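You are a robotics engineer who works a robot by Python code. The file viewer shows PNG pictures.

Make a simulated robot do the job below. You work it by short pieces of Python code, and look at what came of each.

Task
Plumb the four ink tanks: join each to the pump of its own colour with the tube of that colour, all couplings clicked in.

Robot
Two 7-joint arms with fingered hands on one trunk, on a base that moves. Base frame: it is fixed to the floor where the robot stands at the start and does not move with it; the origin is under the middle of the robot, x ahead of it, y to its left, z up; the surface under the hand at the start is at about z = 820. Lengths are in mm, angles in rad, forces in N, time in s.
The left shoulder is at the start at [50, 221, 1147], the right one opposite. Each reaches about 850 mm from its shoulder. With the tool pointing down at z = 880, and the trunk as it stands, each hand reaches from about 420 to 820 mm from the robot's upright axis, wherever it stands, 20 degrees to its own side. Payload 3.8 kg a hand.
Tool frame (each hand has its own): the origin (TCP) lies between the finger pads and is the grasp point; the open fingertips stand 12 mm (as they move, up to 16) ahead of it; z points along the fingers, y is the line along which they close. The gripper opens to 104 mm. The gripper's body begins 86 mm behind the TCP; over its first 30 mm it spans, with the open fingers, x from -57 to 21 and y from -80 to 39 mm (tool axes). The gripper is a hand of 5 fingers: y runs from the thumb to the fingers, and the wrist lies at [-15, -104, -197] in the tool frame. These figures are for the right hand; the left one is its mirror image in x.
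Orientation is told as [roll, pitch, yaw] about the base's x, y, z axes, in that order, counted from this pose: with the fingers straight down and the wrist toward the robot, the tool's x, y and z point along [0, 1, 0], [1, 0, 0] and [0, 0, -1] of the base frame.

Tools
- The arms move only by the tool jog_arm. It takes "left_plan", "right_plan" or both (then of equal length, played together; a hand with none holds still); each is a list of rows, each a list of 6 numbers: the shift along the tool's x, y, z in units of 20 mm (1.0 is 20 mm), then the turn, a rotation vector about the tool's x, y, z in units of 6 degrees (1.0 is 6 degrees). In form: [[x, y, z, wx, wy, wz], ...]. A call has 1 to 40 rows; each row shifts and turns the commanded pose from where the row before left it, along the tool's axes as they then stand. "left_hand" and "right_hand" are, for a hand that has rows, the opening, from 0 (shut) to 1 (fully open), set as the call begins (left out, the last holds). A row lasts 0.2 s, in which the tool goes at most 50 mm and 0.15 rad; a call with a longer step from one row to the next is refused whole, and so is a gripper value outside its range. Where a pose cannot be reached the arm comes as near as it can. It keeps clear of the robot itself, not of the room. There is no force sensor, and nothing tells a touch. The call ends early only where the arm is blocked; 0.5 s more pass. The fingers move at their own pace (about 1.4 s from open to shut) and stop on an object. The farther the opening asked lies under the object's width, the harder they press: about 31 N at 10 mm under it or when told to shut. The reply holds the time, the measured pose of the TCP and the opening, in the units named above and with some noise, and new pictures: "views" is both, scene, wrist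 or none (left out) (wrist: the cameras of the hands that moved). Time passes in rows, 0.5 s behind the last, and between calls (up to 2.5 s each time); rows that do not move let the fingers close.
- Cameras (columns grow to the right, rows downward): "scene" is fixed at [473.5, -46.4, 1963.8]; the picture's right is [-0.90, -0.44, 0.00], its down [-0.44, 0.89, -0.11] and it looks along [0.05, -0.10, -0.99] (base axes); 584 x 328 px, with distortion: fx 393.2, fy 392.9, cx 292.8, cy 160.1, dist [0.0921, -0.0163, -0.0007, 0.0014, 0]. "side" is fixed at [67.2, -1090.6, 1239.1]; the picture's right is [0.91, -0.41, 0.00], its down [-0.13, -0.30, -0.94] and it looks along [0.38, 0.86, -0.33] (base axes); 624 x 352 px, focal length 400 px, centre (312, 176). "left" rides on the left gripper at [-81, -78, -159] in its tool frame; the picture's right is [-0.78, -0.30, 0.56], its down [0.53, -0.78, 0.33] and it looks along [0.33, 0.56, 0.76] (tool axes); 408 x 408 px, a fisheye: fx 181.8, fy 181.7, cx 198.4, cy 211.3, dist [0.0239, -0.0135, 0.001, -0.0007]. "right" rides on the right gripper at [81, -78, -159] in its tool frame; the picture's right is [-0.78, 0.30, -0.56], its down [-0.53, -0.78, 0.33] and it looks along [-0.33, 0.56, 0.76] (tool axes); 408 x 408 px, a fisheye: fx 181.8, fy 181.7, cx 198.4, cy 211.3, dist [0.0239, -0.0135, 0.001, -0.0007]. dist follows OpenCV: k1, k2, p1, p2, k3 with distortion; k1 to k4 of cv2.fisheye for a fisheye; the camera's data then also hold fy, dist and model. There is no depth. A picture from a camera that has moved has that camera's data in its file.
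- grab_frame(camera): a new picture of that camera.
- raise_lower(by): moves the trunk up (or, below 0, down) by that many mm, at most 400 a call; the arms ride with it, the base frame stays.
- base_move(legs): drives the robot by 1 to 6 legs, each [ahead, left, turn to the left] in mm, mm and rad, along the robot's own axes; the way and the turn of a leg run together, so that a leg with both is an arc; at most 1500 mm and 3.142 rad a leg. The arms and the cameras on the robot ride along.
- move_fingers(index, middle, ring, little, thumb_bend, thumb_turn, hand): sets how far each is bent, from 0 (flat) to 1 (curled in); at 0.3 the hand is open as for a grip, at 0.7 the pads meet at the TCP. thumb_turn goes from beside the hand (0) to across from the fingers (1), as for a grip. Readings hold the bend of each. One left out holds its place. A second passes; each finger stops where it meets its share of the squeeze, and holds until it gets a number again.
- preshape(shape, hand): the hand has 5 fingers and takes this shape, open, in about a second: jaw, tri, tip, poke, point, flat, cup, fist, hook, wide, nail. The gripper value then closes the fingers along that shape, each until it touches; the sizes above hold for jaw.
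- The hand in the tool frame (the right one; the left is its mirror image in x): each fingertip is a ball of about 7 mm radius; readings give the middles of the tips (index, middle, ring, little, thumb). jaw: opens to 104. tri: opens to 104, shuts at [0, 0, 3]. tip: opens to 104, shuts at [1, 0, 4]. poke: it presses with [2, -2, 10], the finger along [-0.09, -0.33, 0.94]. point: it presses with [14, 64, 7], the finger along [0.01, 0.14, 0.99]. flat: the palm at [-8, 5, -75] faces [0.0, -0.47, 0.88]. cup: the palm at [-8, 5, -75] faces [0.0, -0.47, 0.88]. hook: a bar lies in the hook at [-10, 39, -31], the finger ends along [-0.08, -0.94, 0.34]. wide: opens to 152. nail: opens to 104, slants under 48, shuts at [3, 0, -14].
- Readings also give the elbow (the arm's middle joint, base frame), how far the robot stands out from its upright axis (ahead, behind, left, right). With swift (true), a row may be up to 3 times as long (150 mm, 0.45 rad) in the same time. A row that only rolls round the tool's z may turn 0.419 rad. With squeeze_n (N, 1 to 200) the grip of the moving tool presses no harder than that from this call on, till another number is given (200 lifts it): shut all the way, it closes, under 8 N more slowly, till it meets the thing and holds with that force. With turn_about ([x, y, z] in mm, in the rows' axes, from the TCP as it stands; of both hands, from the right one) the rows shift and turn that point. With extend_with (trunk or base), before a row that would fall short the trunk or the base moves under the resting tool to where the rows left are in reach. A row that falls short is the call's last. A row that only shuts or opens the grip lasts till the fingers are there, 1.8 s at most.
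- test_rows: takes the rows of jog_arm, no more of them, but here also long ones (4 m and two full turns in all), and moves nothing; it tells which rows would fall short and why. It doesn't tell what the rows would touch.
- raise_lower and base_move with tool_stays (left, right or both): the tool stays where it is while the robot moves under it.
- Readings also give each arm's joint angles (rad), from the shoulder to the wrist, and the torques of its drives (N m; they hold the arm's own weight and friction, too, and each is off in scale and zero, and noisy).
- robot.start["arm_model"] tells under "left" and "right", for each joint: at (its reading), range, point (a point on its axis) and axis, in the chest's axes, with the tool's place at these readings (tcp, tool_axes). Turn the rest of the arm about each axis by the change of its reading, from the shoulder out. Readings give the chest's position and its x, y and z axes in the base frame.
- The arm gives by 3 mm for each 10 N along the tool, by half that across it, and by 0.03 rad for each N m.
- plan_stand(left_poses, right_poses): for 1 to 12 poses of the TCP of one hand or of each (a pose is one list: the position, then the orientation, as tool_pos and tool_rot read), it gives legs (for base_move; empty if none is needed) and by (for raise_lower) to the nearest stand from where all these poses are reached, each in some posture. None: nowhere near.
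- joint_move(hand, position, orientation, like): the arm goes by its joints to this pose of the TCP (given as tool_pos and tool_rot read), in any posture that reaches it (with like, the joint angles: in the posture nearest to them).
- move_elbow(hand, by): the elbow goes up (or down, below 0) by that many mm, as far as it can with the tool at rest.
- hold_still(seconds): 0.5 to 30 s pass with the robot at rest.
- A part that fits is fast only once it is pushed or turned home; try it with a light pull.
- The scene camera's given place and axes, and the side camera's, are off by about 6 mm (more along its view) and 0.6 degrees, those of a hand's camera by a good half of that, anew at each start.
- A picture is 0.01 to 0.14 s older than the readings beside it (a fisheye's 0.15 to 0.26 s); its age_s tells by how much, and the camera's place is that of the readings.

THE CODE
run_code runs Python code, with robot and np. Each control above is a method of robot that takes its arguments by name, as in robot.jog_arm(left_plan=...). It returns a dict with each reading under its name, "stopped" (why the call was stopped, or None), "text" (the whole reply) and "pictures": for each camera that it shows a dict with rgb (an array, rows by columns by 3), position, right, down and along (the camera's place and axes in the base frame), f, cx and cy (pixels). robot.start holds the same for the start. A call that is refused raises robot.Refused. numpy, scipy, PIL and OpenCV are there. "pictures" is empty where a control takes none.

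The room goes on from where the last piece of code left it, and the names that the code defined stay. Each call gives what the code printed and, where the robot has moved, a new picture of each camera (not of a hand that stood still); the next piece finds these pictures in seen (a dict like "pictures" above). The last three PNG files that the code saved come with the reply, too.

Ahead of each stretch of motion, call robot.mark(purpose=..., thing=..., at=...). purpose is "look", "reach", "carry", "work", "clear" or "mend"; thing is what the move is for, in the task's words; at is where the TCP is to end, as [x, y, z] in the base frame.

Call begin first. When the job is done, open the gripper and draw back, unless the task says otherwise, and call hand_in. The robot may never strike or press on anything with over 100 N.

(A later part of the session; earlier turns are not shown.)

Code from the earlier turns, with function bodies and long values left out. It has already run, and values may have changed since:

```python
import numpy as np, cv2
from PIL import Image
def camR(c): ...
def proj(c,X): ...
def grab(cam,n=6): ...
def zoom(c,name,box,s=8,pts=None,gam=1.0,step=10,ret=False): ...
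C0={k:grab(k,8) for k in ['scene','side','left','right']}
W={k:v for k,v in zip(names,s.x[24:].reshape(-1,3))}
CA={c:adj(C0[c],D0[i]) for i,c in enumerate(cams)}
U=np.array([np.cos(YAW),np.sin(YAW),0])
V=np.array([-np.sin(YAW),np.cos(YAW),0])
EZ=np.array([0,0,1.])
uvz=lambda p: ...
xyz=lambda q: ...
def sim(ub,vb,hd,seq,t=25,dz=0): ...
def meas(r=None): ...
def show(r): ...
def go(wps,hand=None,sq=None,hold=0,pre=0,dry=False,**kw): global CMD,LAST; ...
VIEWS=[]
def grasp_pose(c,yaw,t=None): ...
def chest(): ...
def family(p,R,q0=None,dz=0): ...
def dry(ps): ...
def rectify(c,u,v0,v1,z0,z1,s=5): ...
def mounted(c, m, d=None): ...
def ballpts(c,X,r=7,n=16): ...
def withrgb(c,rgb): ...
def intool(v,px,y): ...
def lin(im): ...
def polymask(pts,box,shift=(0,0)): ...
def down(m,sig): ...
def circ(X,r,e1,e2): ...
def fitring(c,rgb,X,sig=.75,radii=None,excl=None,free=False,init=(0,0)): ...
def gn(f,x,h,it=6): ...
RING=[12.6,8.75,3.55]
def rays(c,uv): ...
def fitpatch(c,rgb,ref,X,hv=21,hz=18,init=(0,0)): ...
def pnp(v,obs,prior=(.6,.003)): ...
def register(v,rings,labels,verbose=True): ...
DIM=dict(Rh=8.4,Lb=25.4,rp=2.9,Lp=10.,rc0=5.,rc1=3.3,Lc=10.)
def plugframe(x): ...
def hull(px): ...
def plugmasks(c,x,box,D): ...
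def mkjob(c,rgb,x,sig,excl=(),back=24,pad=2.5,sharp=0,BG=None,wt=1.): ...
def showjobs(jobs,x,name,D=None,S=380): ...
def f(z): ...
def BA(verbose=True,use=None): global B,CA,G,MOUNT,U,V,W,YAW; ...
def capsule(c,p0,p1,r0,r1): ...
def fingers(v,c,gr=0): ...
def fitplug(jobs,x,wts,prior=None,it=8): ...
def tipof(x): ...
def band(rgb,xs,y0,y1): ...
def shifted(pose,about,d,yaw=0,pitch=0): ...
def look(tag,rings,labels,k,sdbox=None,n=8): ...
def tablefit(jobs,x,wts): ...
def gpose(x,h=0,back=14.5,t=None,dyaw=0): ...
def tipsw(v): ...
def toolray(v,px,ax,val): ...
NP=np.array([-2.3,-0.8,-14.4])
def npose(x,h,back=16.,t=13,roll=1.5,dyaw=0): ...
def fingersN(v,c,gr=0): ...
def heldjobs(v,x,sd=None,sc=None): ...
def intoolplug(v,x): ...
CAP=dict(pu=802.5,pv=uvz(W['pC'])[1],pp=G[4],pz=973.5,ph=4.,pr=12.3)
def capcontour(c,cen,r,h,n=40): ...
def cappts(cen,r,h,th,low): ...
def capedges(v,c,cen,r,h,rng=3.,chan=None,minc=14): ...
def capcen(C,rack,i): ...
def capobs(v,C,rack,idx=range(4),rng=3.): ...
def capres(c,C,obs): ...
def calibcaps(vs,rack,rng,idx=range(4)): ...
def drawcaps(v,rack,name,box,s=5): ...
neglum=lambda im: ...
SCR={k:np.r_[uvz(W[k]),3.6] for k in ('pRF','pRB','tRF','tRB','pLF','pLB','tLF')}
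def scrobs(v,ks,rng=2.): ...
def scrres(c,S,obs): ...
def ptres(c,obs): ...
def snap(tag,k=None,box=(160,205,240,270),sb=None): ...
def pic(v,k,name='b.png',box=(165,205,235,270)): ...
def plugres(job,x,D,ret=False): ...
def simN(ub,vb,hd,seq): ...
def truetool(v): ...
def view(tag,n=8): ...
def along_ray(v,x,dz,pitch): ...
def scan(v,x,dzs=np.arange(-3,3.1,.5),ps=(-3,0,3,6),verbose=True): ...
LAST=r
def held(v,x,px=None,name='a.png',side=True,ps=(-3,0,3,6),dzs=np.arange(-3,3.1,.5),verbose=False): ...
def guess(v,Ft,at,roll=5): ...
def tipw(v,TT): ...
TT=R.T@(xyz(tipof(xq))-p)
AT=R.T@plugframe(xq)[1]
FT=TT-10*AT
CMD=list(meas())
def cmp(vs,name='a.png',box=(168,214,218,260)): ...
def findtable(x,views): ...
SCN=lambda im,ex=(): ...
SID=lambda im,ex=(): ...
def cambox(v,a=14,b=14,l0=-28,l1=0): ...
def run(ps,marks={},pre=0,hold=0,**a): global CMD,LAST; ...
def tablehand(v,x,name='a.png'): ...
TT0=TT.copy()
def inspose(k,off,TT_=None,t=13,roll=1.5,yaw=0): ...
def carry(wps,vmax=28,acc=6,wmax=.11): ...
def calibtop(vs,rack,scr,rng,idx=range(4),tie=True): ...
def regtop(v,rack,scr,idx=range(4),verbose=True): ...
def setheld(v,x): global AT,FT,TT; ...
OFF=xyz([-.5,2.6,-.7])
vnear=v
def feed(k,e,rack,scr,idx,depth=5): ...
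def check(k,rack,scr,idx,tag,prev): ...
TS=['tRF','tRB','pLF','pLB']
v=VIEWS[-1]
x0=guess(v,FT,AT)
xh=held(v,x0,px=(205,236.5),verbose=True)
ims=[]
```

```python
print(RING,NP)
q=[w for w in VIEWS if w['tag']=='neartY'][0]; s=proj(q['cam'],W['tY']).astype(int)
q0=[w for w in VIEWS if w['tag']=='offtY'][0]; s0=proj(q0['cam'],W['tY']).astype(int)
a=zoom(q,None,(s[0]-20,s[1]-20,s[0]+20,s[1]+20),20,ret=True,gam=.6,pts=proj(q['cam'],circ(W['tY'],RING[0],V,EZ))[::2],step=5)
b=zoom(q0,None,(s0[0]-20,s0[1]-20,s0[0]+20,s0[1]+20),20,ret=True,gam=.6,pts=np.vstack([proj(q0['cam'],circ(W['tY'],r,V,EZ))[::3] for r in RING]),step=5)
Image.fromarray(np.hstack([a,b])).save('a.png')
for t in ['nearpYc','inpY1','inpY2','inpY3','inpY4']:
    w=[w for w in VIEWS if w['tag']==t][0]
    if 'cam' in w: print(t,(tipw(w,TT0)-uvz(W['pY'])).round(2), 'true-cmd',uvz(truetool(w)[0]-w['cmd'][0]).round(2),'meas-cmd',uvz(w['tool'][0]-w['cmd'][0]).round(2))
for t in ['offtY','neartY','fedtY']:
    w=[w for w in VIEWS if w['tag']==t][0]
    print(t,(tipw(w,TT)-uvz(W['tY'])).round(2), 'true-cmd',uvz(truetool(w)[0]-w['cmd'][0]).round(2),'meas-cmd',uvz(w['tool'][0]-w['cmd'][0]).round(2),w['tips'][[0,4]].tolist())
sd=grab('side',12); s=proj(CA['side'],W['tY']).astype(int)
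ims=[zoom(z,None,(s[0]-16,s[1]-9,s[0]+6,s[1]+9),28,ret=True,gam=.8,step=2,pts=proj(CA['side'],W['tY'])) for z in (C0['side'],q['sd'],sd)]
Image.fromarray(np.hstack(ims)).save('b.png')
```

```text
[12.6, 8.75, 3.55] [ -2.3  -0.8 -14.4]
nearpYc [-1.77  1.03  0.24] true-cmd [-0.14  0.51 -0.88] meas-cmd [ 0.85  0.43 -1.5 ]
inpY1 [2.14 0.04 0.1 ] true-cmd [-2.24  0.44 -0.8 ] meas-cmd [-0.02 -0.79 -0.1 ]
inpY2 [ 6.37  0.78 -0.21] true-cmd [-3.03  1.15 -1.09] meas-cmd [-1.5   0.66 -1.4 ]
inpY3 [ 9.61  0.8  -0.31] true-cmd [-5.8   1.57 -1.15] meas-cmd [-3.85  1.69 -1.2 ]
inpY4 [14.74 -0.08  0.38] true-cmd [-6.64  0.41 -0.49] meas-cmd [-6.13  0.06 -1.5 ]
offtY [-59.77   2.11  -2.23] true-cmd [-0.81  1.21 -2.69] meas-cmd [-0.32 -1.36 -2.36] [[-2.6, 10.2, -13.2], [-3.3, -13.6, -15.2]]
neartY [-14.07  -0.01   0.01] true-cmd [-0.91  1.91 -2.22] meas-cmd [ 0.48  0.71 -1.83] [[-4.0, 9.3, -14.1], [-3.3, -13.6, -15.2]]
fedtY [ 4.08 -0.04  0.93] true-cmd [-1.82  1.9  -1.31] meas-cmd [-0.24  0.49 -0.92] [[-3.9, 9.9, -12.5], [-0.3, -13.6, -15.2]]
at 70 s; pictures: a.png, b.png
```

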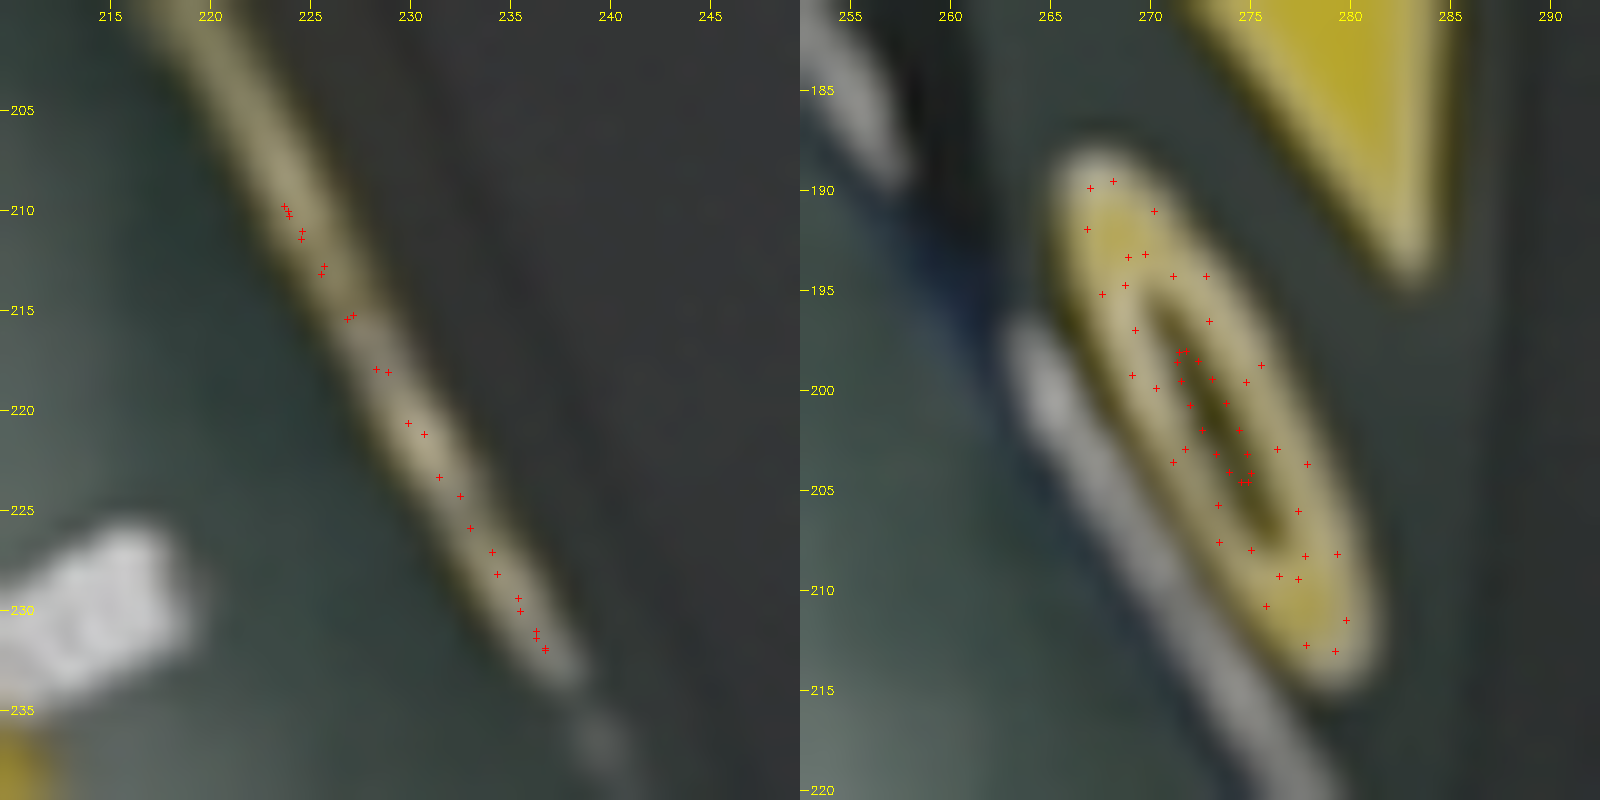

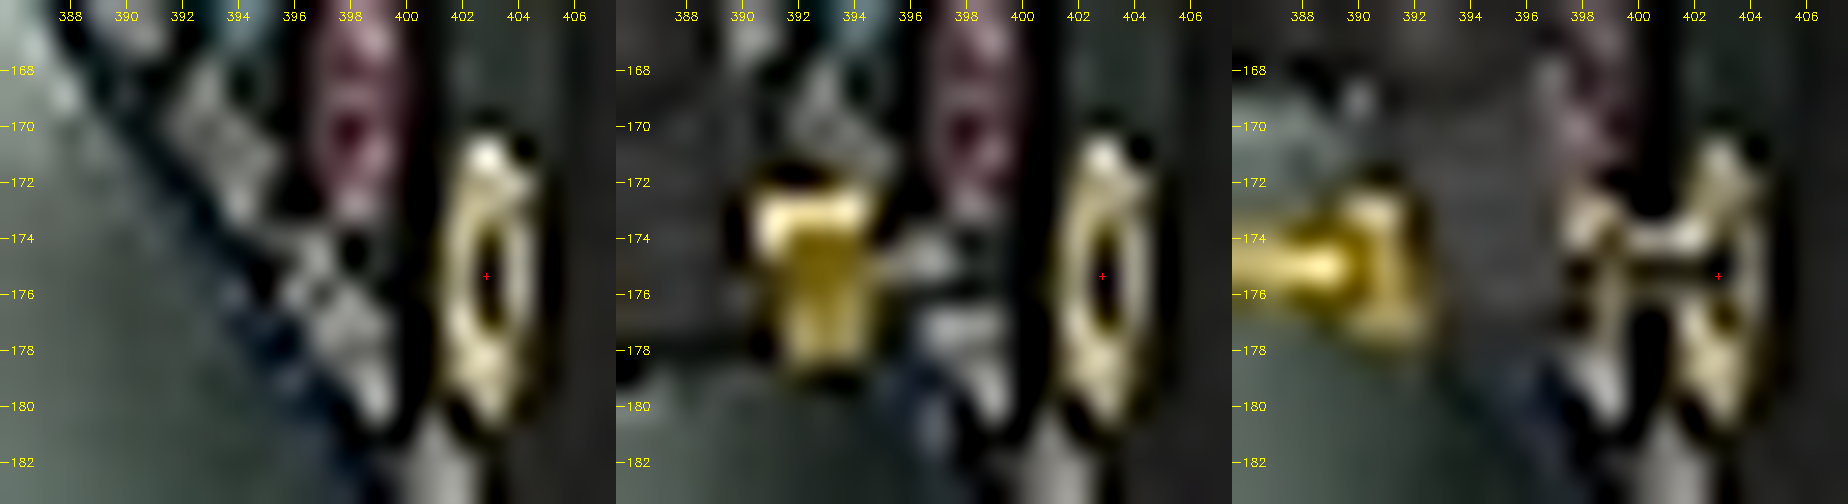

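```python
vprev=VIEWS[-1]
v=snap('fedtY2'); v['sd']=grab('side',10); regtop(v,'t',TS,idx=range(3)); 
xh2=held(v,xh,verbose=True,dzs=np.arange(-2,4.1,.5),ps=(-3,0,3,6,9))
print('tip - socket',(tipof(xh2)-uvz(W['tY'])).round(2)); cmp([vnear,vprev,v],'b.png')
s=proj(CA['side'],W['tY']).astype(int)
ims=[zoom(z,None,(s[0]-16,s[1]-9,s[0]+6,s[1]+9),28,ret=True,gam=.8,step=2,pts=proj(CA['side'],W['tY'])) for z in (vprev['sd'],v['sd'])]
w=[w for w in VIEWS if w['tag']=='nearpYc'][0]; s=proj(CA['side'],W['pY']).astype(int)
ims.append(zoom(w['sd'],None,(s[0]-16,s[1]-9,s[0]+6,s[1]+9),28,ret=True,gam=.8,step=2,pts=proj(CA['side'],W['pY'])))
Image.fromarray(np.hstack(ims)).save('c.png')
```

```text
(array([749.7, 123.6, 872.5]), array([743.5, 100.5, 873.7])) [0.74, 1.0, 1.0, 1.0, 0.5, 1.0]
fedtY2 caps 99 0.2 screws 91 0.29 dv [-0.43  1.98 -0.74] [-0.07 -0.    0.02] true-cmd [-1.09  2.   -1.45]
   z: [866.9 867.4 867.9 868.4 868.9 869.4 869.9 870.4 870.9 871.4 871.9 872.4 872.9]
  p -3 [1.45 1.38 1.34 1.32 1.32 1.33 1.28 1.16 1.05 1.   1.03 1.09 1.2 ]
  p 0 [1.35 1.32 1.28 1.29 1.29 1.29 1.21 1.08 1.02 1.   1.02 1.05 1.16]
  p 3 [1.38 1.31 1.31 1.29 1.28 1.22 1.12 1.05 1.03 1.02 1.04 1.08 1.18]
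  p 6 [1.43 1.4  1.38 1.38 1.33 1.23 1.06 1.03 1.02 1.04 1.08 1.17 1.28]
  p 9 [1.43 1.42 1.44 1.45 1.41 1.27 1.18 1.11 1.11 1.1  1.15 1.24 1.36]
hand [758.5 111.5 868.9   2.3  -1.6  -5.6] hand+side [758.9 110.3 871.3   0.7   1.6  -5.6] tip [768.92 110.41 871.53] in tool [-14.59  -4.25  -9.96] px [212.3 232.7] rms [17.3, 24.9]
tip - socket [-1.77 -2.27  3.04]
at 70 s; pictures: a.png, b.png, c.png
```

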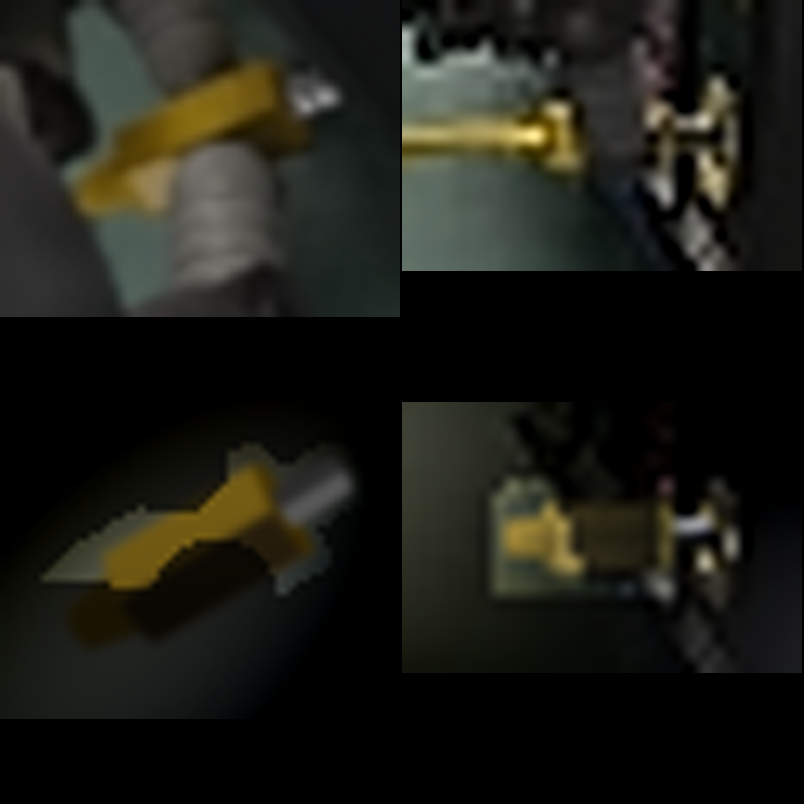

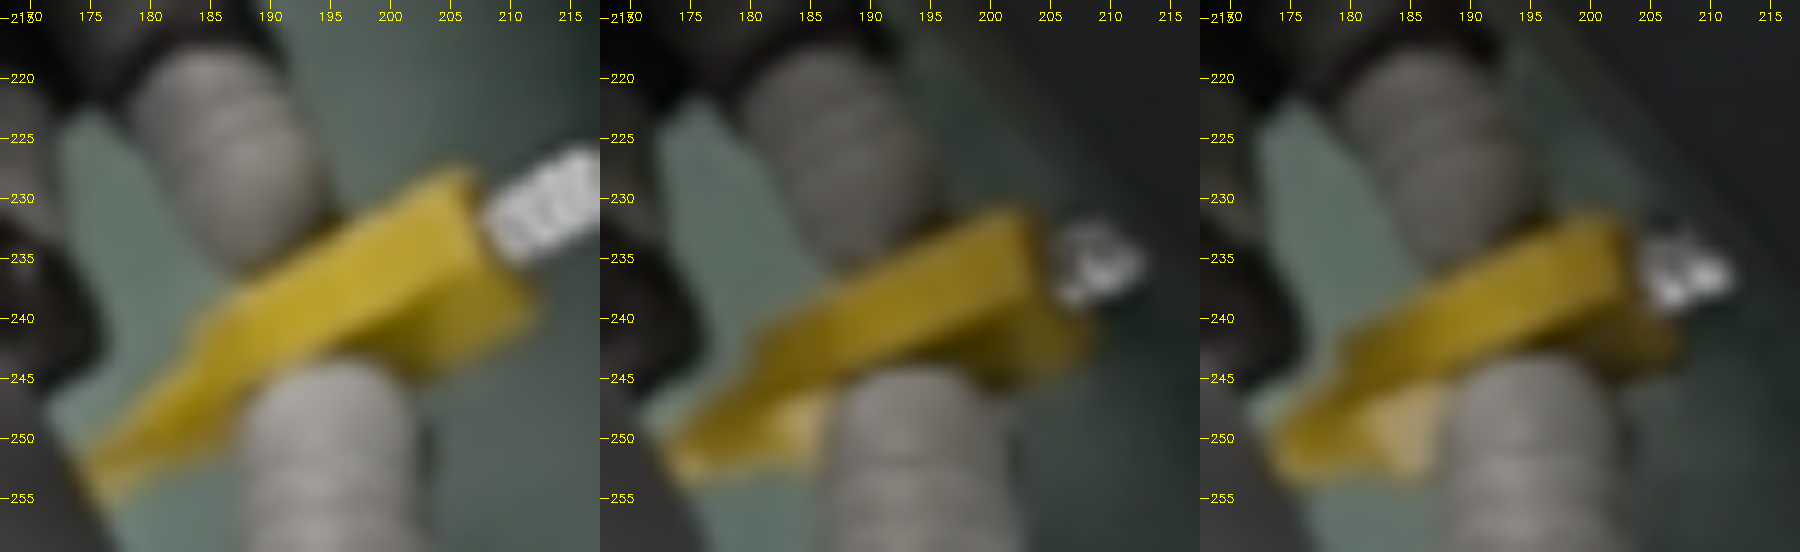

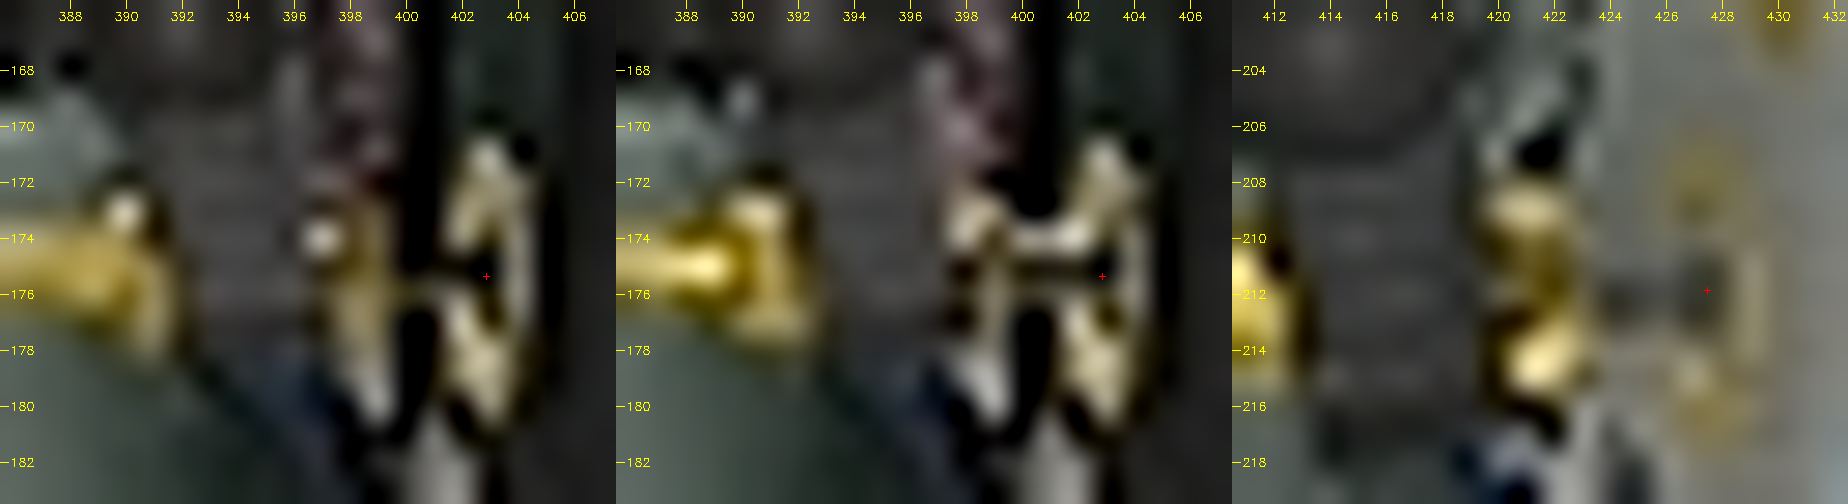

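```python
tipnow=xyz(tipof(xh2))
P=shifted(CMD,tipnow,[-7,1.2,-1.0],yaw=5)
robot.mark(purpose='mend',thing='yellow tube coupling at the yellow tank',at=P[0].tolist())
go([P],vmax=5,acc=4,hold=2,hand=0.0,sq=12)
v=snap('backtY'); v['sd']=grab('side',8); regtop(v,'t',TS,idx=range(3)); pic(v,'tY'); cmp([vnear,VIEWS[-2],v],'c.png')
```

```text
t 71.2 stop None | uvz [742.3 112.1 856.8] meas-cmd [ 1.  -1.2 -2. ] [-0.07 -0.18  0.05] gap 5.0 idx [-4.0, 8.9, -13.2] thb [-3.5, -14.4, -13.7]
   q [1.368, 1.147, -1.403, 1.405, 0.78, -1.614, 2.244] tq [12.63, 2.9, 6.05, -1.8, -0.68, -0.3, 0.19] elbow [ 391.  149. 1101.] chest [-27.3, -264.6, 1152.2]
(array([742.4, 120.8, 871.8]), array([741.9,  97.5, 871.6])) [0.75, 1.0, 1.0, 1.0, 0.5, 1.0]
backtY caps 98 0.17 screws 99 0.24 dv [-0.85  2.23 -0.83] [-0.04  0.01 -0.03] true-cmd [-0.54  1.01 -1.9 ]
at 71 s; pictures: scene, left, side, b.png, c.png
```

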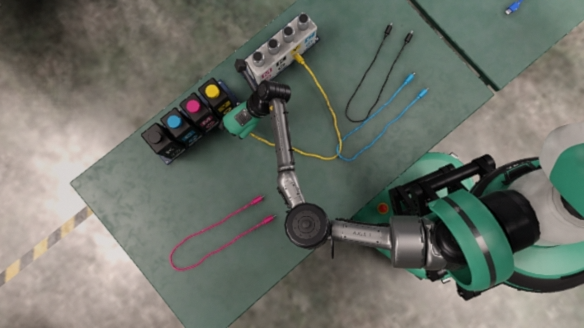

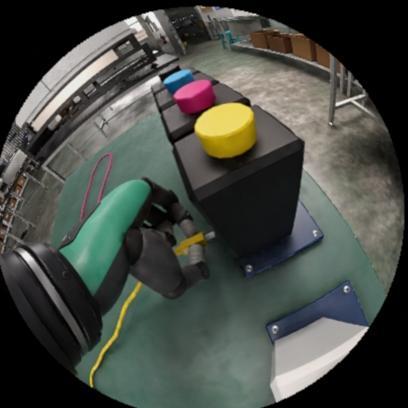

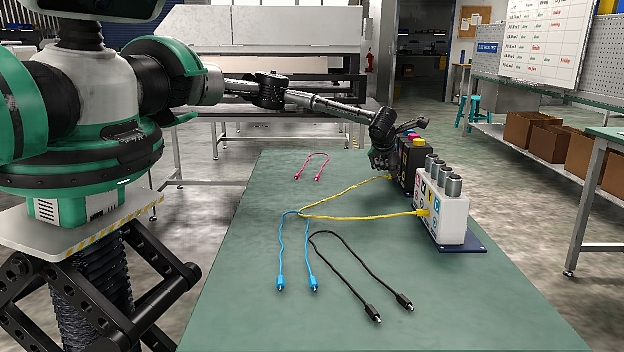

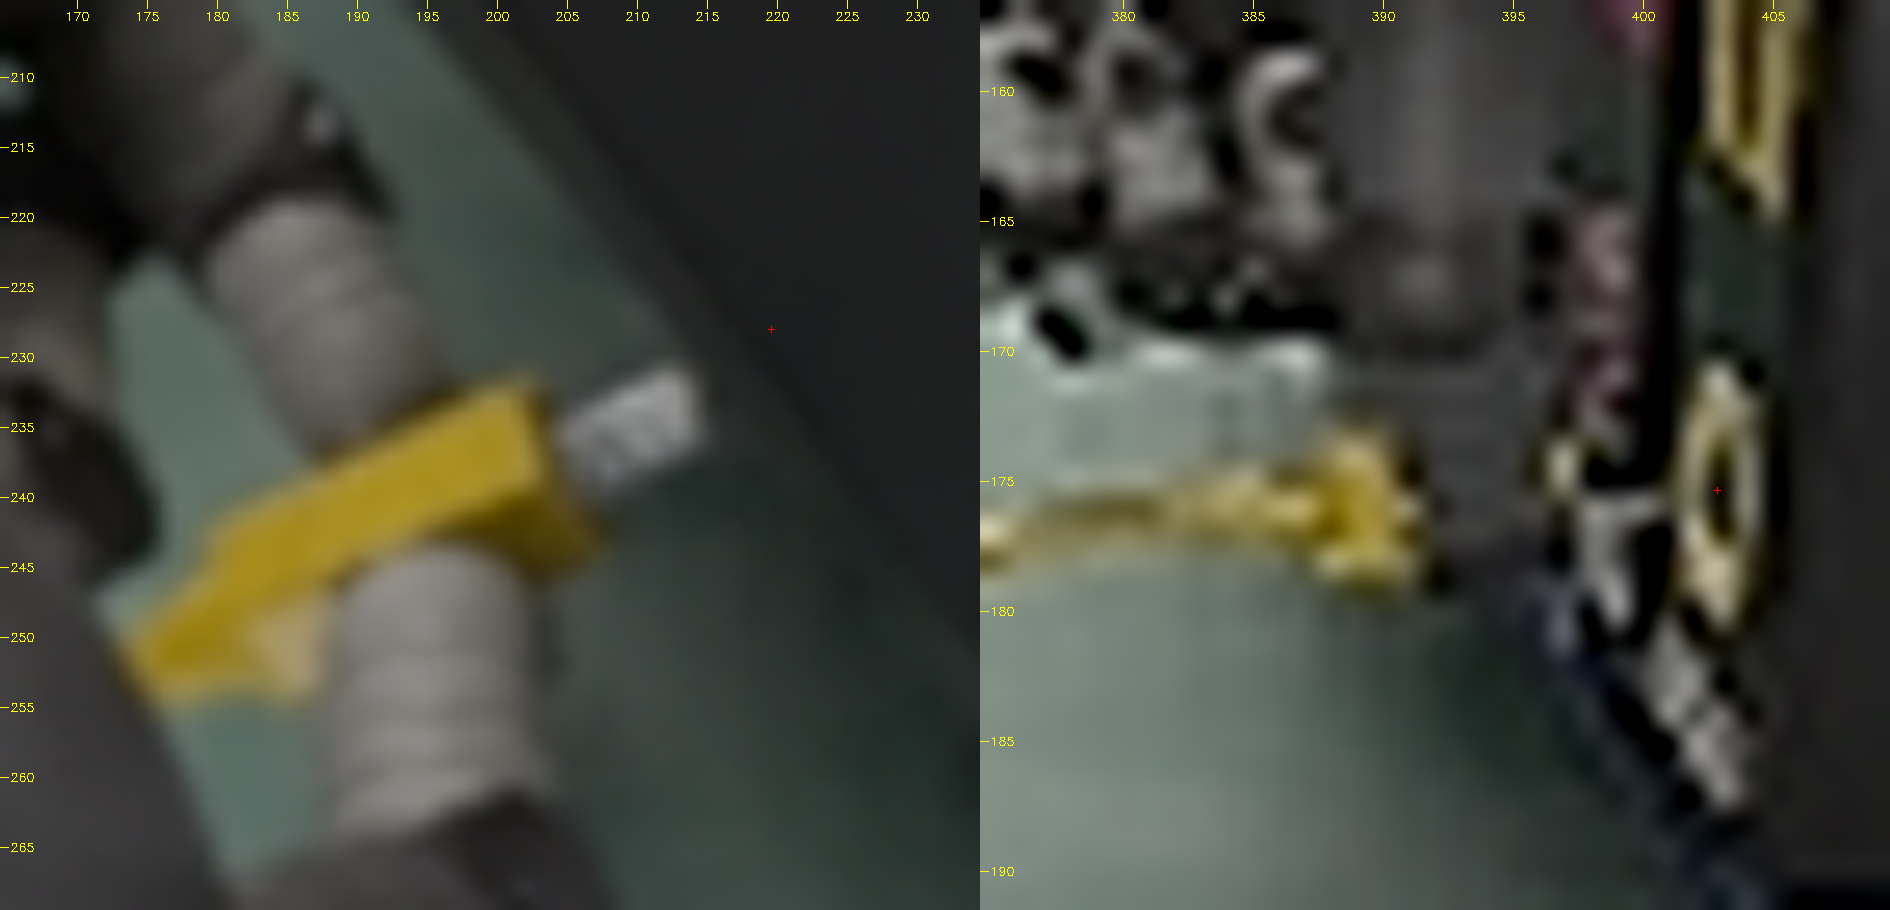

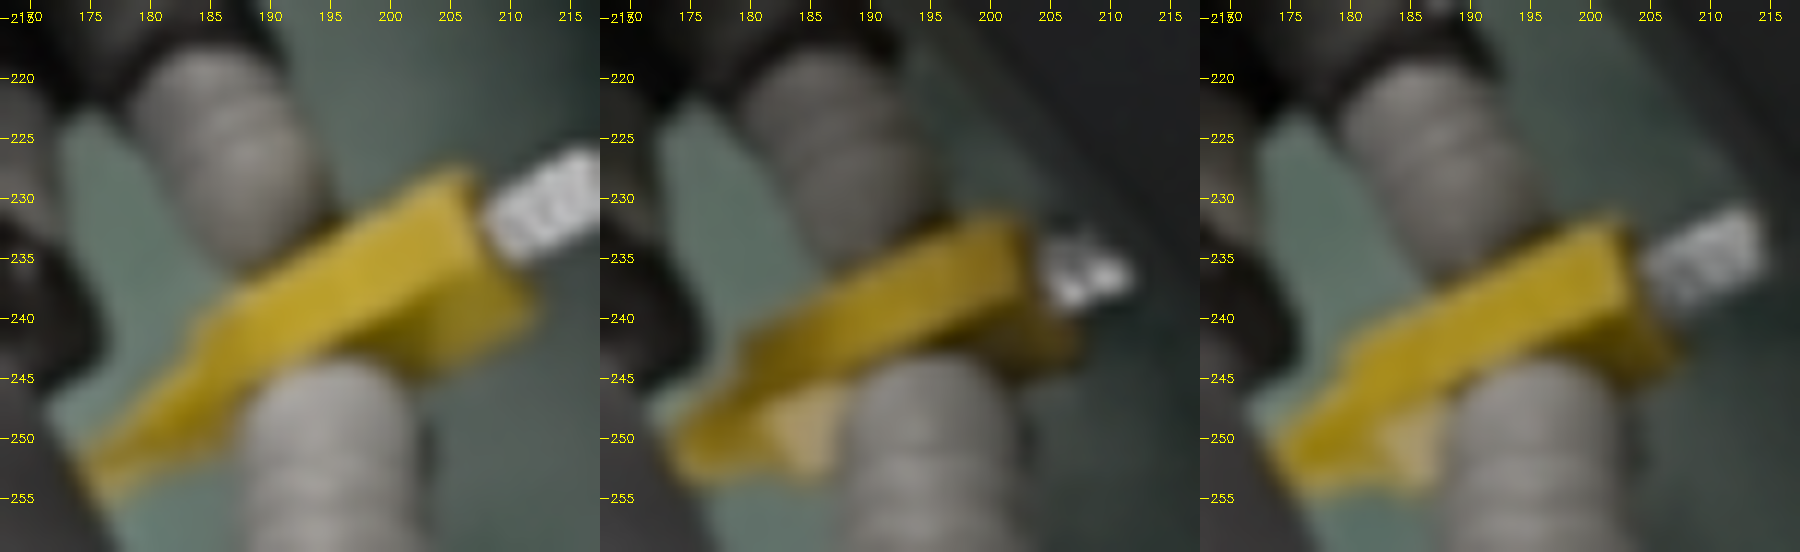

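```python
vprev=VIEWS[-1]
v=snap('backtY2'); v['sd']=grab('side',10); regtop(v,'t',TS,idx=range(3)); 
x0=guess(v,FT,AT); x0[3]=0
xh=held(v,x0,px=(204.5,237),verbose=True,dzs=np.arange(-3,3.1,.5),ps=(-6,-3,0,3,6))
print('tip - socket',(tipof(xh)-uvz(W['tY'])).round(2)); cmp([vprev,v],'b.png')
s=proj(CA['side'],W['tY']).astype(int)
ims=[zoom(z,None,(s[0]-18,s[1]-9,s[0]+6,s[1]+9),28,ret=True,gam=.8,step=2,pts=proj(CA['side'],[W['tY'],xyz(tipof(xh)),xyz(xh[:3]),xyz(xh[:3])-25.3*plugframe(xh)[1]])) for z in (vprev['sd'],v['sd'])]
Image.fromarray(np.hstack(ims)).save('c.png')
```

```text
(array([742.4, 120.8, 871.8]), array([741.9,  97.5, 871.6])) [0.75, 1.0, 1.0, 1.0, 0.5, 1.0]
backtY2 caps 98 0.18 screws 99 0.25 dv [-0.85  2.23 -0.84] [-0.04  0.01 -0.03] true-cmd [-0.54  1.01 -1.91]
   z: [864.8 865.3 865.8 866.3 866.8 867.3 867.8 868.3 868.8 869.3 869.8 870.3 870.8]
  p -6 [1.16 1.15 1.18 1.27 1.41 1.52 1.53 1.51 1.52 1.54 1.62 1.65 1.7 ]
  p -3 [1.21 1.17 1.15 1.18 1.24 1.28 1.22 1.26 1.29 1.41 1.46 1.57 1.71]
  p 0 [1.23 1.23 1.24 1.27 1.27 1.14 1.08 1.04 1.1  1.19 1.31 1.46 1.65]
  p 3 [1.33 1.32 1.33 1.35 1.26 1.15 1.03 1.   1.03 1.07 1.2  1.33 1.56]
  p 6 [1.38 1.42 1.42 1.4  1.24 1.14 1.07 1.05 1.04 1.1  1.2  1.4  1.53]
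hand [754.1 110.4 867.8   1.8   0.4  -0.8] hand+side [754.2 110.1 868.3   0.5   3.1  -0.8] tip [764.23 110.23 868.84] in tool [-15.78  -3.91  -8.12] px [214.4 232.9] rms [12.7, 15.7]
tip - socket [-6.45 -2.46  0.34]
at 71 s; pictures: a.png, b.png, c.png
```

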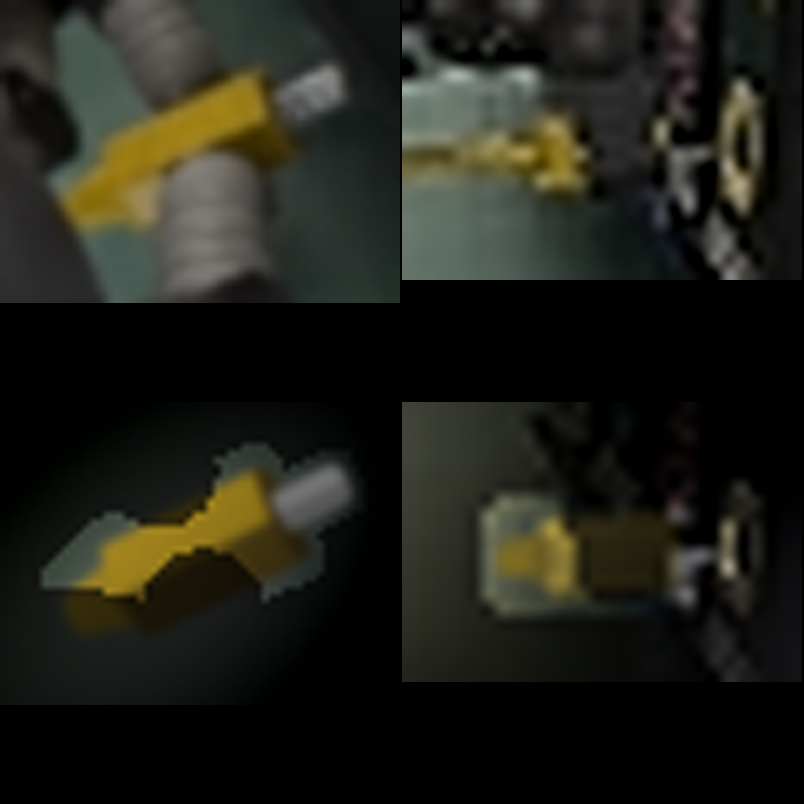

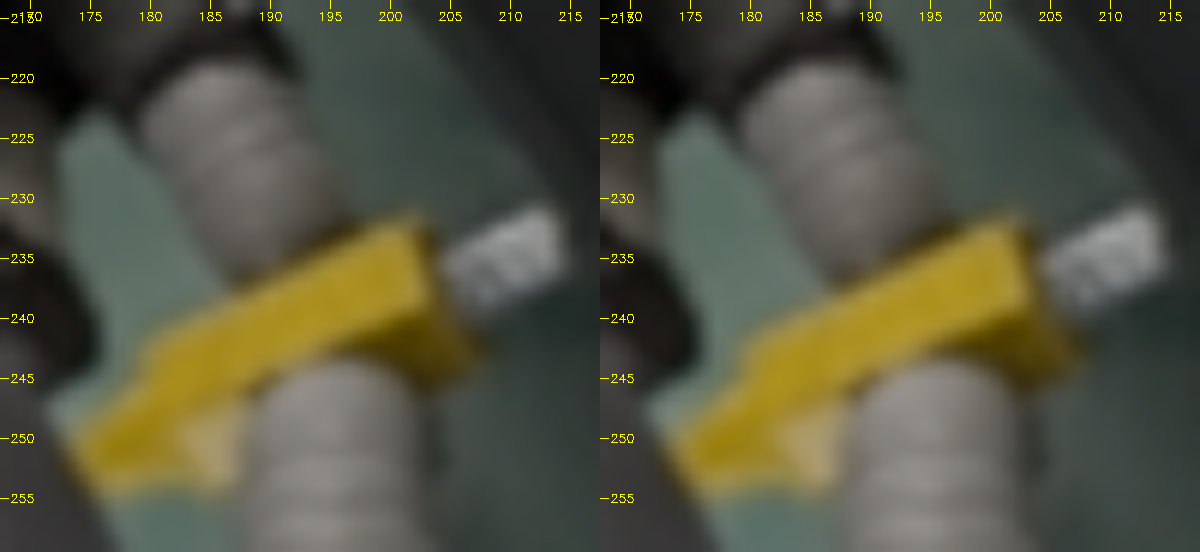

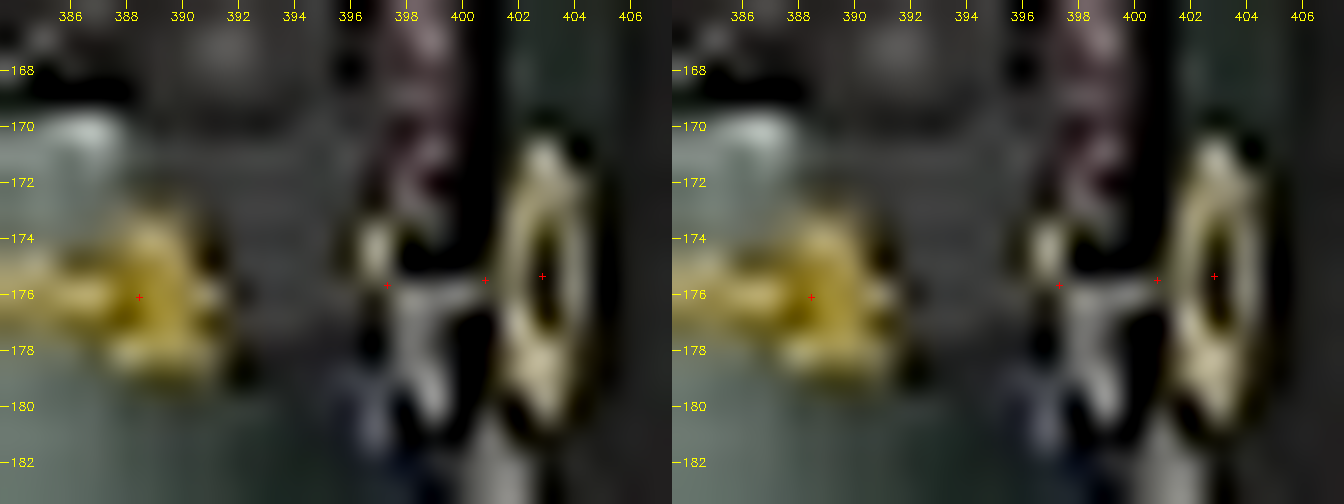

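```python
sd=v['sd']
zoom(sd,'a.png',(160,0,380,110),8,step=20)
np.set_printoptions(linewidth=220)
g=lambda im:im['rgb'].astype(float).mean(2)
for t in ['neartY','fedtY','fedtY2','backtY2']:
    w=[w for w in VIEWS if w['tag']==t][0]; print(t); print('   ',np.arange(385,405))
    for y in range(171,181): print(y,w['sd']['rgb'][y,385:405,0].round().astype(int))
print('C0')
for y in range(171,181): print(y,C0['side']['rgb'][y,385:405,0].round().astype(int))
```

```text
neartY
    [385 386 387 388 389 390 391 392 393 394 395 396 397 398 399 400 401 402 403 404]
171 [ 35  38  34  29  25  34  16  31  72  80  84  10  49  54 105  11   0  58 208   3]
172 [ 29  36  37  37  25  27  25   6  31  96  50   0  28  87  43   3   0  93 157 133]
173 [ 22  33  31  29  20  12 204 227 225 227  27   0  17 106  66   1   0 149 145  88]
174 [ 25  30  41  41  29   4 205 113 106  98   8  64  79  12  24   0  14 165  49 135]
175 [ 12  35  34  32  22  12  62  83  96  92 105 108 128  34  23   0  18 134   7 139]
176 [ 22  31  32  37  27  53  38  89 103 118  44  22  17   5  19   0  29 129   5 132]
177 [ 71  40  37  32  21  24  24 135 123 128  23  20 123 128  99   0  11 195  40  95]
178 [ 62   5   8   7   5   7   3 118 108 100   9  16  83  84  61   0  10 148 187  62]
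179 [ 93   0  47  25  36  49  36  30   6   4  29  12  11  76 128   0  12 126 166  55]
180 [ 76  89  83  42  49  33  32  24  24  10  18  15  49   3 131   0  28   7 135  15]
fedtY
    [385 386 387 388 389 390 391 392 393 394 395 396 397 398 399 400 401 402 403 404]
171 [ 99  83  79  72  83  44  36  49  44  43  34  50  36  32  66   8   0  38 142   1]
172 [ 94  79  76  68  43  23  36  51  55  52  46  46  77  59  12   0   0  65 129  91]
173 [ 96  77  73  78  61 184  29  50  45  45  42  42  34  52  56   2   0 125 110  83]
174 [ 99 155 150 128 137 127  28  46  53  54  50  38 161  67  82   3   7 118  38 109]
175 [154 156 149 155 165 144 107  39  47  50  45  47  39  53  75   2   6   7   0 102]
176 [111 105  97 124 149  99 126  50  59  52  53  60  51 103  97  40  54  85  18 116]
177 [ 88  81  69  60  51  78 122  36  36  35  30  27  23 111  95   0   7 179  34  76]
178 [ 76  68  61  51  40  57  81  17  27  29  27  41  29  80  98   0   9 132 162  51]
179 [ 71  66  57  53  44  36  37  30   4  23  25  25   9  72 118   0  13 114 153  45]
180 [ 71  66  60  53  46  38  36  41  21   5  18  18   3   6 120   0  27   7 117  13]
fedtY2
    [385 386 387 388 389 390 391 392 393 394 395 396 397 398 399 400 401 402 403 404]
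171 [102  81  80  56  78  47  29  39  45  43  44  47  71  83  61   9   0  37 141   3]
172 [ 99  78  77  54  50  42  16  41  56  54  51  48  61  77   4   0   0  66 138  81]
173 [ 90  77  76  85  57 161 179  30  45  45  43  47  52 146 128   0   0 114 105  51]
174 [145 134 132  80  96  99 145  29  47  51  48  48  52 153  53 126 133 195  50  94]
175 [172 178 202 236 252 114 161  65  41  48  46  46  49  14  68  25  22  27   0  90]
176 [ 97  88 116  81  96  74 147  84  51  41  54  51  45  34 103  44  54  82  44 112]
177 [ 78  68  75  64  44 108 142 115  37  31  32  30  18   9  92   0   7 185  35  67]
178 [ 78  70  61  49  41  42  51  54  23  27  26  30  38  76  96   0   9 140 171  57]
179 [ 73  69  58  52  44  40  34  41  10  20  26  36   7  98 150   0  13 123 165  49]
180 [ 73  69  61  54  46  41  36  30  17   5  18  18   3   2 134   0  26   7 129  13]
backtY2
    [385 386 387 388 389 390 391 392 393 394 395 396 397 398 399 400 401 402 403 404]
171 [108  92 119  71  47  44  41  46  47  45  39  53  32  44  81  10   0  38 138   2]
172 [ 94  81  84  52  36  37  38  41  41  40  39  40  17  71  16   0   0  67 137  86]
173 [ 97  84  82  89  72  66  36  45  46  43  37  34  24  73  53   1   0 126 109  73]
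174 [ 95  85  90 119 159  99  27  37  38  36  43  28 129  15  30   0   9 127  40  98]
175 [144  80  83 108 136 129  20  38  45  43  37  28 116   0   0   0  31 103  10 101]
176 [133 159 163 109 141 131 119  26  37  38  46  50  33 104  90  99  51  98  10 106]
177 [111  95  94  80 134 132  53  42  43  41  28  29  12  91  67   3   2 162  30  71]
178 [ 94  90  73 145 137 133  91  23  23  21  18  14   0  87  53   0   9 124 155  55]
179 [ 79  69  63  66  52  54  55   5  12  20  24  40  39  70 112   0  13 109 152  45]
180 [ 75  70  66  46  46  36  37  34  29  18  23  20  58   0 113   0  26   7 117  14]
C0
171 [108 101 104  70  88  45   3  33  69  84  93  13  57  65 133  16   5  79 240  10]
172 [ 90  83  84  69  56  54  20   0  44 110  53   0  31  98  80   5   0 110 164 164]
173 [ 86  79  73  74  66  64  36  22   0 126  32   0  18 125  76   3   0 157 162  91]
174 [ 83  77  71  68  58  43  55  23   5  15  47  71  95   9  29   4  17 180  52 149]
175 [ 76  70  62  59  51  44  44  36  24   5   0  47 131   4  27   0  20 146   9 153]
176 [ 79  75  65  58  48  42  45  46  32  55   0 116  47 113  12   0  33 144  12 155]
177 [ 77  71  64  58  51  41  42  41  44  14  22  21 114 128 102   0  14 215  44  99]
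178 [ 78  73  66  60  55  44  45  45  43  26   0   2  82  81  69   0  12 157 206  66]
179 [ 79  73  67  62  53  45  42  43  28  30  17  45  12  80 133   0  15 137 175  70]
180 [ 82  76  70  66  57  49  45  44  33  25  23  13   0   5 143   0  30   8 152  19]
at 71 s; pictures: a.png
```

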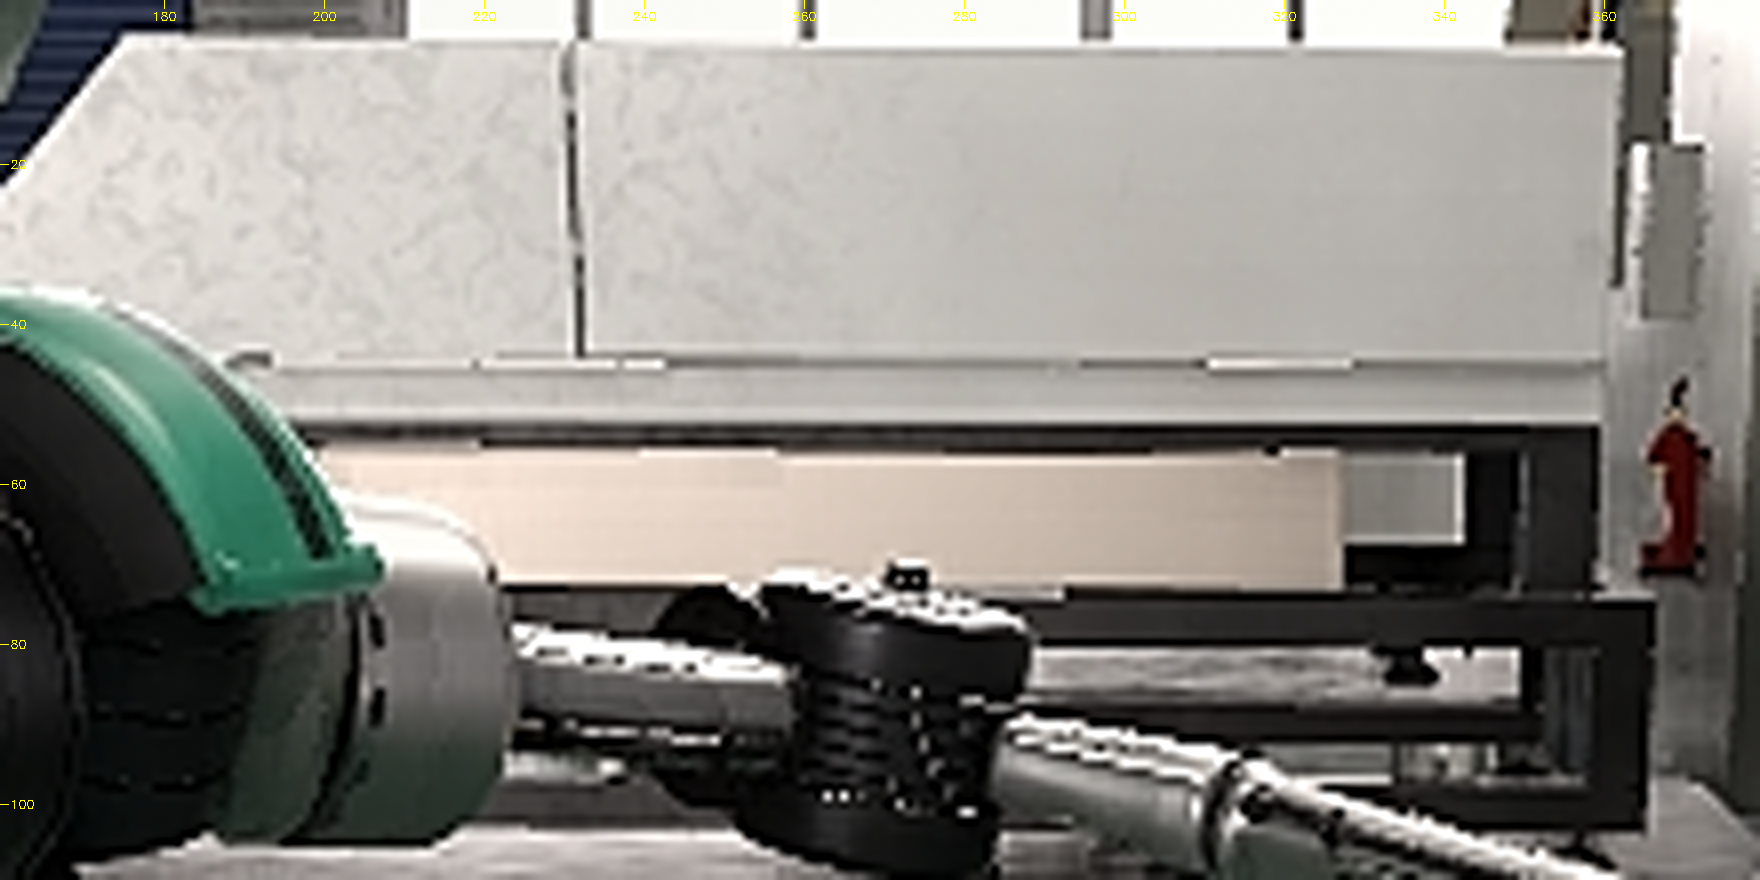

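```python
Y=lambda im: im.astype(float)@np.array([.299,.587,.114])
L0=Y(C0['side']['rgb']); Ls=Y(v['sd']['rgb'])
print(Ls[70:80,278:290].mean(1).round(), Ls[70:80,296:310].mean(1).round()); print(Ls[52:62,262:300].mean(1).round())
print(Ls[72:77,288:298].round())
def rays(c,xs,ys):
    M=camR(c); d=np.stack([(xs-c['cx'])/c['f'],(ys-c['cy'])/c.get('fy',c['f']),np.ones_like(xs,float)],-1)@M
    return d/np.linalg.norm(d,axis=-1,keepdims=True)
c=CA['side']; print({k:c[k] for k in c if k!='rgb'})
d=rays(c,np.array([402.9]),np.array([175.35])); print(proj(c,c['position']+1000*d))
```

```text
[189. 186. 195. 148. 138. 105. 143. 215.  88.  21.] [175. 174. 195.  85.  12.  50.  46.  46.  45.  48.]
[181.  32.  58.  50.  64. 229. 200. 198. 197. 196.]
[[192. 187. 192. 191. 197. 207. 211. 209. 207. 204.]
 [147. 153. 129. 132. 150.  39.  60.  63.  67.  69.]
 [145. 153. 171. 175. 202.  14.  15.  16.  15.  15.]
 [ 35.  29.  27.  28.  33.  47.  58.  57.  54.  52.]
 [ 49.  54.  53.  52.  51.  52.  51.  50.  49.  48.]]
{'position': array([   69.863, -1089.549,  1238.817]), 'right': array([ 0.913, -0.407,  0.006]), 'down': array([-0.128, -0.301, -0.945]), 'along': array([ 0.387,  0.862, -0.326]), 'f': 399.7, 'cx': 312.0, 'cy': 176.0, 'age_s': 0.109, 'sd': np.float64(0.6785581261049407)}
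[402.9  175.35]
at 71 s; pictures: none, as the robot has not moved
```

```python
KS=np.array([-.2,1.4,-.2])
def sharp(m): return cv2.sepFilter2D(np.asarray(m,np.float32),-1,KS,KS,borderType=cv2.BORDER_REPLICATE)
cS=CA['side']; oS=np.array(cS['position'])
def ringcost(k,dx,dy,Ro,Ri,rgb):
    s=np.round(proj(cS,W[k])).astype(int); yy,xx=np.mgrid[s[1]-7:s[1]+8,s[0]-4:s[0]+5]
    d=rays(cS,xx-dx,yy-dy); t=((W[k]-oS)@U)/(d@U); P=oS+d*t[...,None]-W[k]; r=np.hypot(P@V,P[...,2])
    I=Y(rgb[s[1]-7:s[1]+8,s[0]-4:s[0]+5]); m=(r<Ro)&(r>Ri)
    d0=rays(cS,xx*1.,yy*1.); P0=oS+d0*(((W[k]-oS)@U)/(d0@U))[...,None]-W[k]; w=(np.abs(P0@V)<23)&(np.abs(P0[...,2])<20)
    A=np.stack([sharp(m)[w],np.ones(w.sum())],1); co=np.linalg.lstsq(A,I[w],rcond=None)[0]
    return np.sum((np.maximum(A@co,0)-I[w])**2)/np.sum((I[w]-I[w].mean())**2)
import itertools
dxs=np.arange(-.4,.41,.1); dys=np.arange(-.5,.51,.05)
for Ro,Ri in [(12.6,6),(13.5,6),(14.5,5),(14.5,6),(14.5,7),(15.5,6),(15.5,7),(16.5,7)]:
    C=np.array([[[ringcost(k,dx,dy,Ro,Ri,C0['side']['rgb']) for dx in dxs] for dy in dys] for k in ('tY','tM','tC','tK')])
    T=C[:3].sum(0); i,j=np.unravel_index(T.argmin(),T.shape); print(Ro,Ri,'dy',dys[i].round(2),'dx',dxs[j].round(2),T.min().round(3),C[:,i,j].round(2),T.min(1).round(2))
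print({k:proj(cS,W[k]).round(2) for k in ('pC','pY','pK','pM','tY','tM','tC','tK')})
zoom(C0['side'],'a.png',(382,150,440,228),14,step=5,gam=.8,pts=proj(cS,[W[k] for k in ('pC','pY','pK','pM','tY','tM','tC','tK')]))
```

```text
12.6 6 dy -0.4 dx -0.0 2.129 [0.63 0.67 0.83 0.78] [2.16 2.16 2.13 2.13 2.17 2.17 2.15 2.16 2.14 2.14 2.3  2.3  2.3  2.3  2.26 2.26 2.32 2.19 2.19 2.15 2.15]
13.5 6 dy -0.25 dx 0.1 1.727 [0.52 0.58 0.63 0.88] [1.95 1.89 1.8  1.75 1.75 1.73 1.74 1.96 1.96 1.91 1.9  1.81 1.86 1.8  1.91 1.91 1.91 2.05 2.06 2.02 1.98]
14.5 5 dy 0.15 dx 0.1 1.334 [0.41 0.39 0.54 0.7 ] [1.92 1.88 1.8  1.73 1.64 1.62 1.62 1.51 1.54 1.54 1.54 1.38 1.38 1.33 1.33 1.53 1.47 1.45 1.52 1.52 1.69]
14.5 6 dy 0.15 dx 0.1 1.334 [0.41 0.39 0.54 0.79] [2.   1.94 1.85 1.79 1.64 1.59 1.59 1.52 1.54 1.54 1.54 1.38 1.38 1.33 1.33 1.64 1.64 1.64 1.64 1.64 1.68]
14.5 7 dy 0.15 dx 0.1 1.336 [0.41 0.48 0.45 0.9 ] [1.98 1.89 1.77 1.7  1.69 1.69 1.76 1.66 1.72 1.65 1.65 1.58 1.38 1.34 1.48 1.76 1.7  1.65 1.65 1.65 1.85]
15.5 6 dy 0.1 dx 0.1 1.334 [0.41 0.39 0.54 0.96] [1.81 1.76 1.71 1.69 1.6  1.52 1.44 1.45 1.45 1.45 1.45 1.41 1.33 1.33 1.33 1.35 1.35 1.4  1.4  1.41 1.41]
15.5 7 dy 0.05 dx -0.0 1.33 [0.31 0.4  0.63 0.95] [1.73 1.73 1.67 1.67 1.67 1.65 1.6  1.62 1.62 1.61 1.51 1.33 1.34 1.34 1.36 1.48 1.48 1.53 1.62 1.62 1.62]
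16.5 7 dy 0.15 dx 0.1 1.498 [0.41 0.58 0.51 0.9 ] [1.75 1.72 1.7  1.7  1.74 1.68 1.68 1.68 1.71 1.73 1.73 1.65 1.53 1.5  1.62 1.62 1.72 1.74 1.75 1.76 1.76]
{'pC': array([434.22, 221.91]), 'pY': array([427.46, 211.89]), 'pK': array([421.38, 202.9 ]), 'pM': array([415.93, 194.79]), 'tY': array([402.88, 175.37]), 'tM': array([398.42, 168.71]), 'tC': array([394.33, 162.67]), 'tK': array([390.62, 157.16])}
at 71 s; pictures: a.png
```

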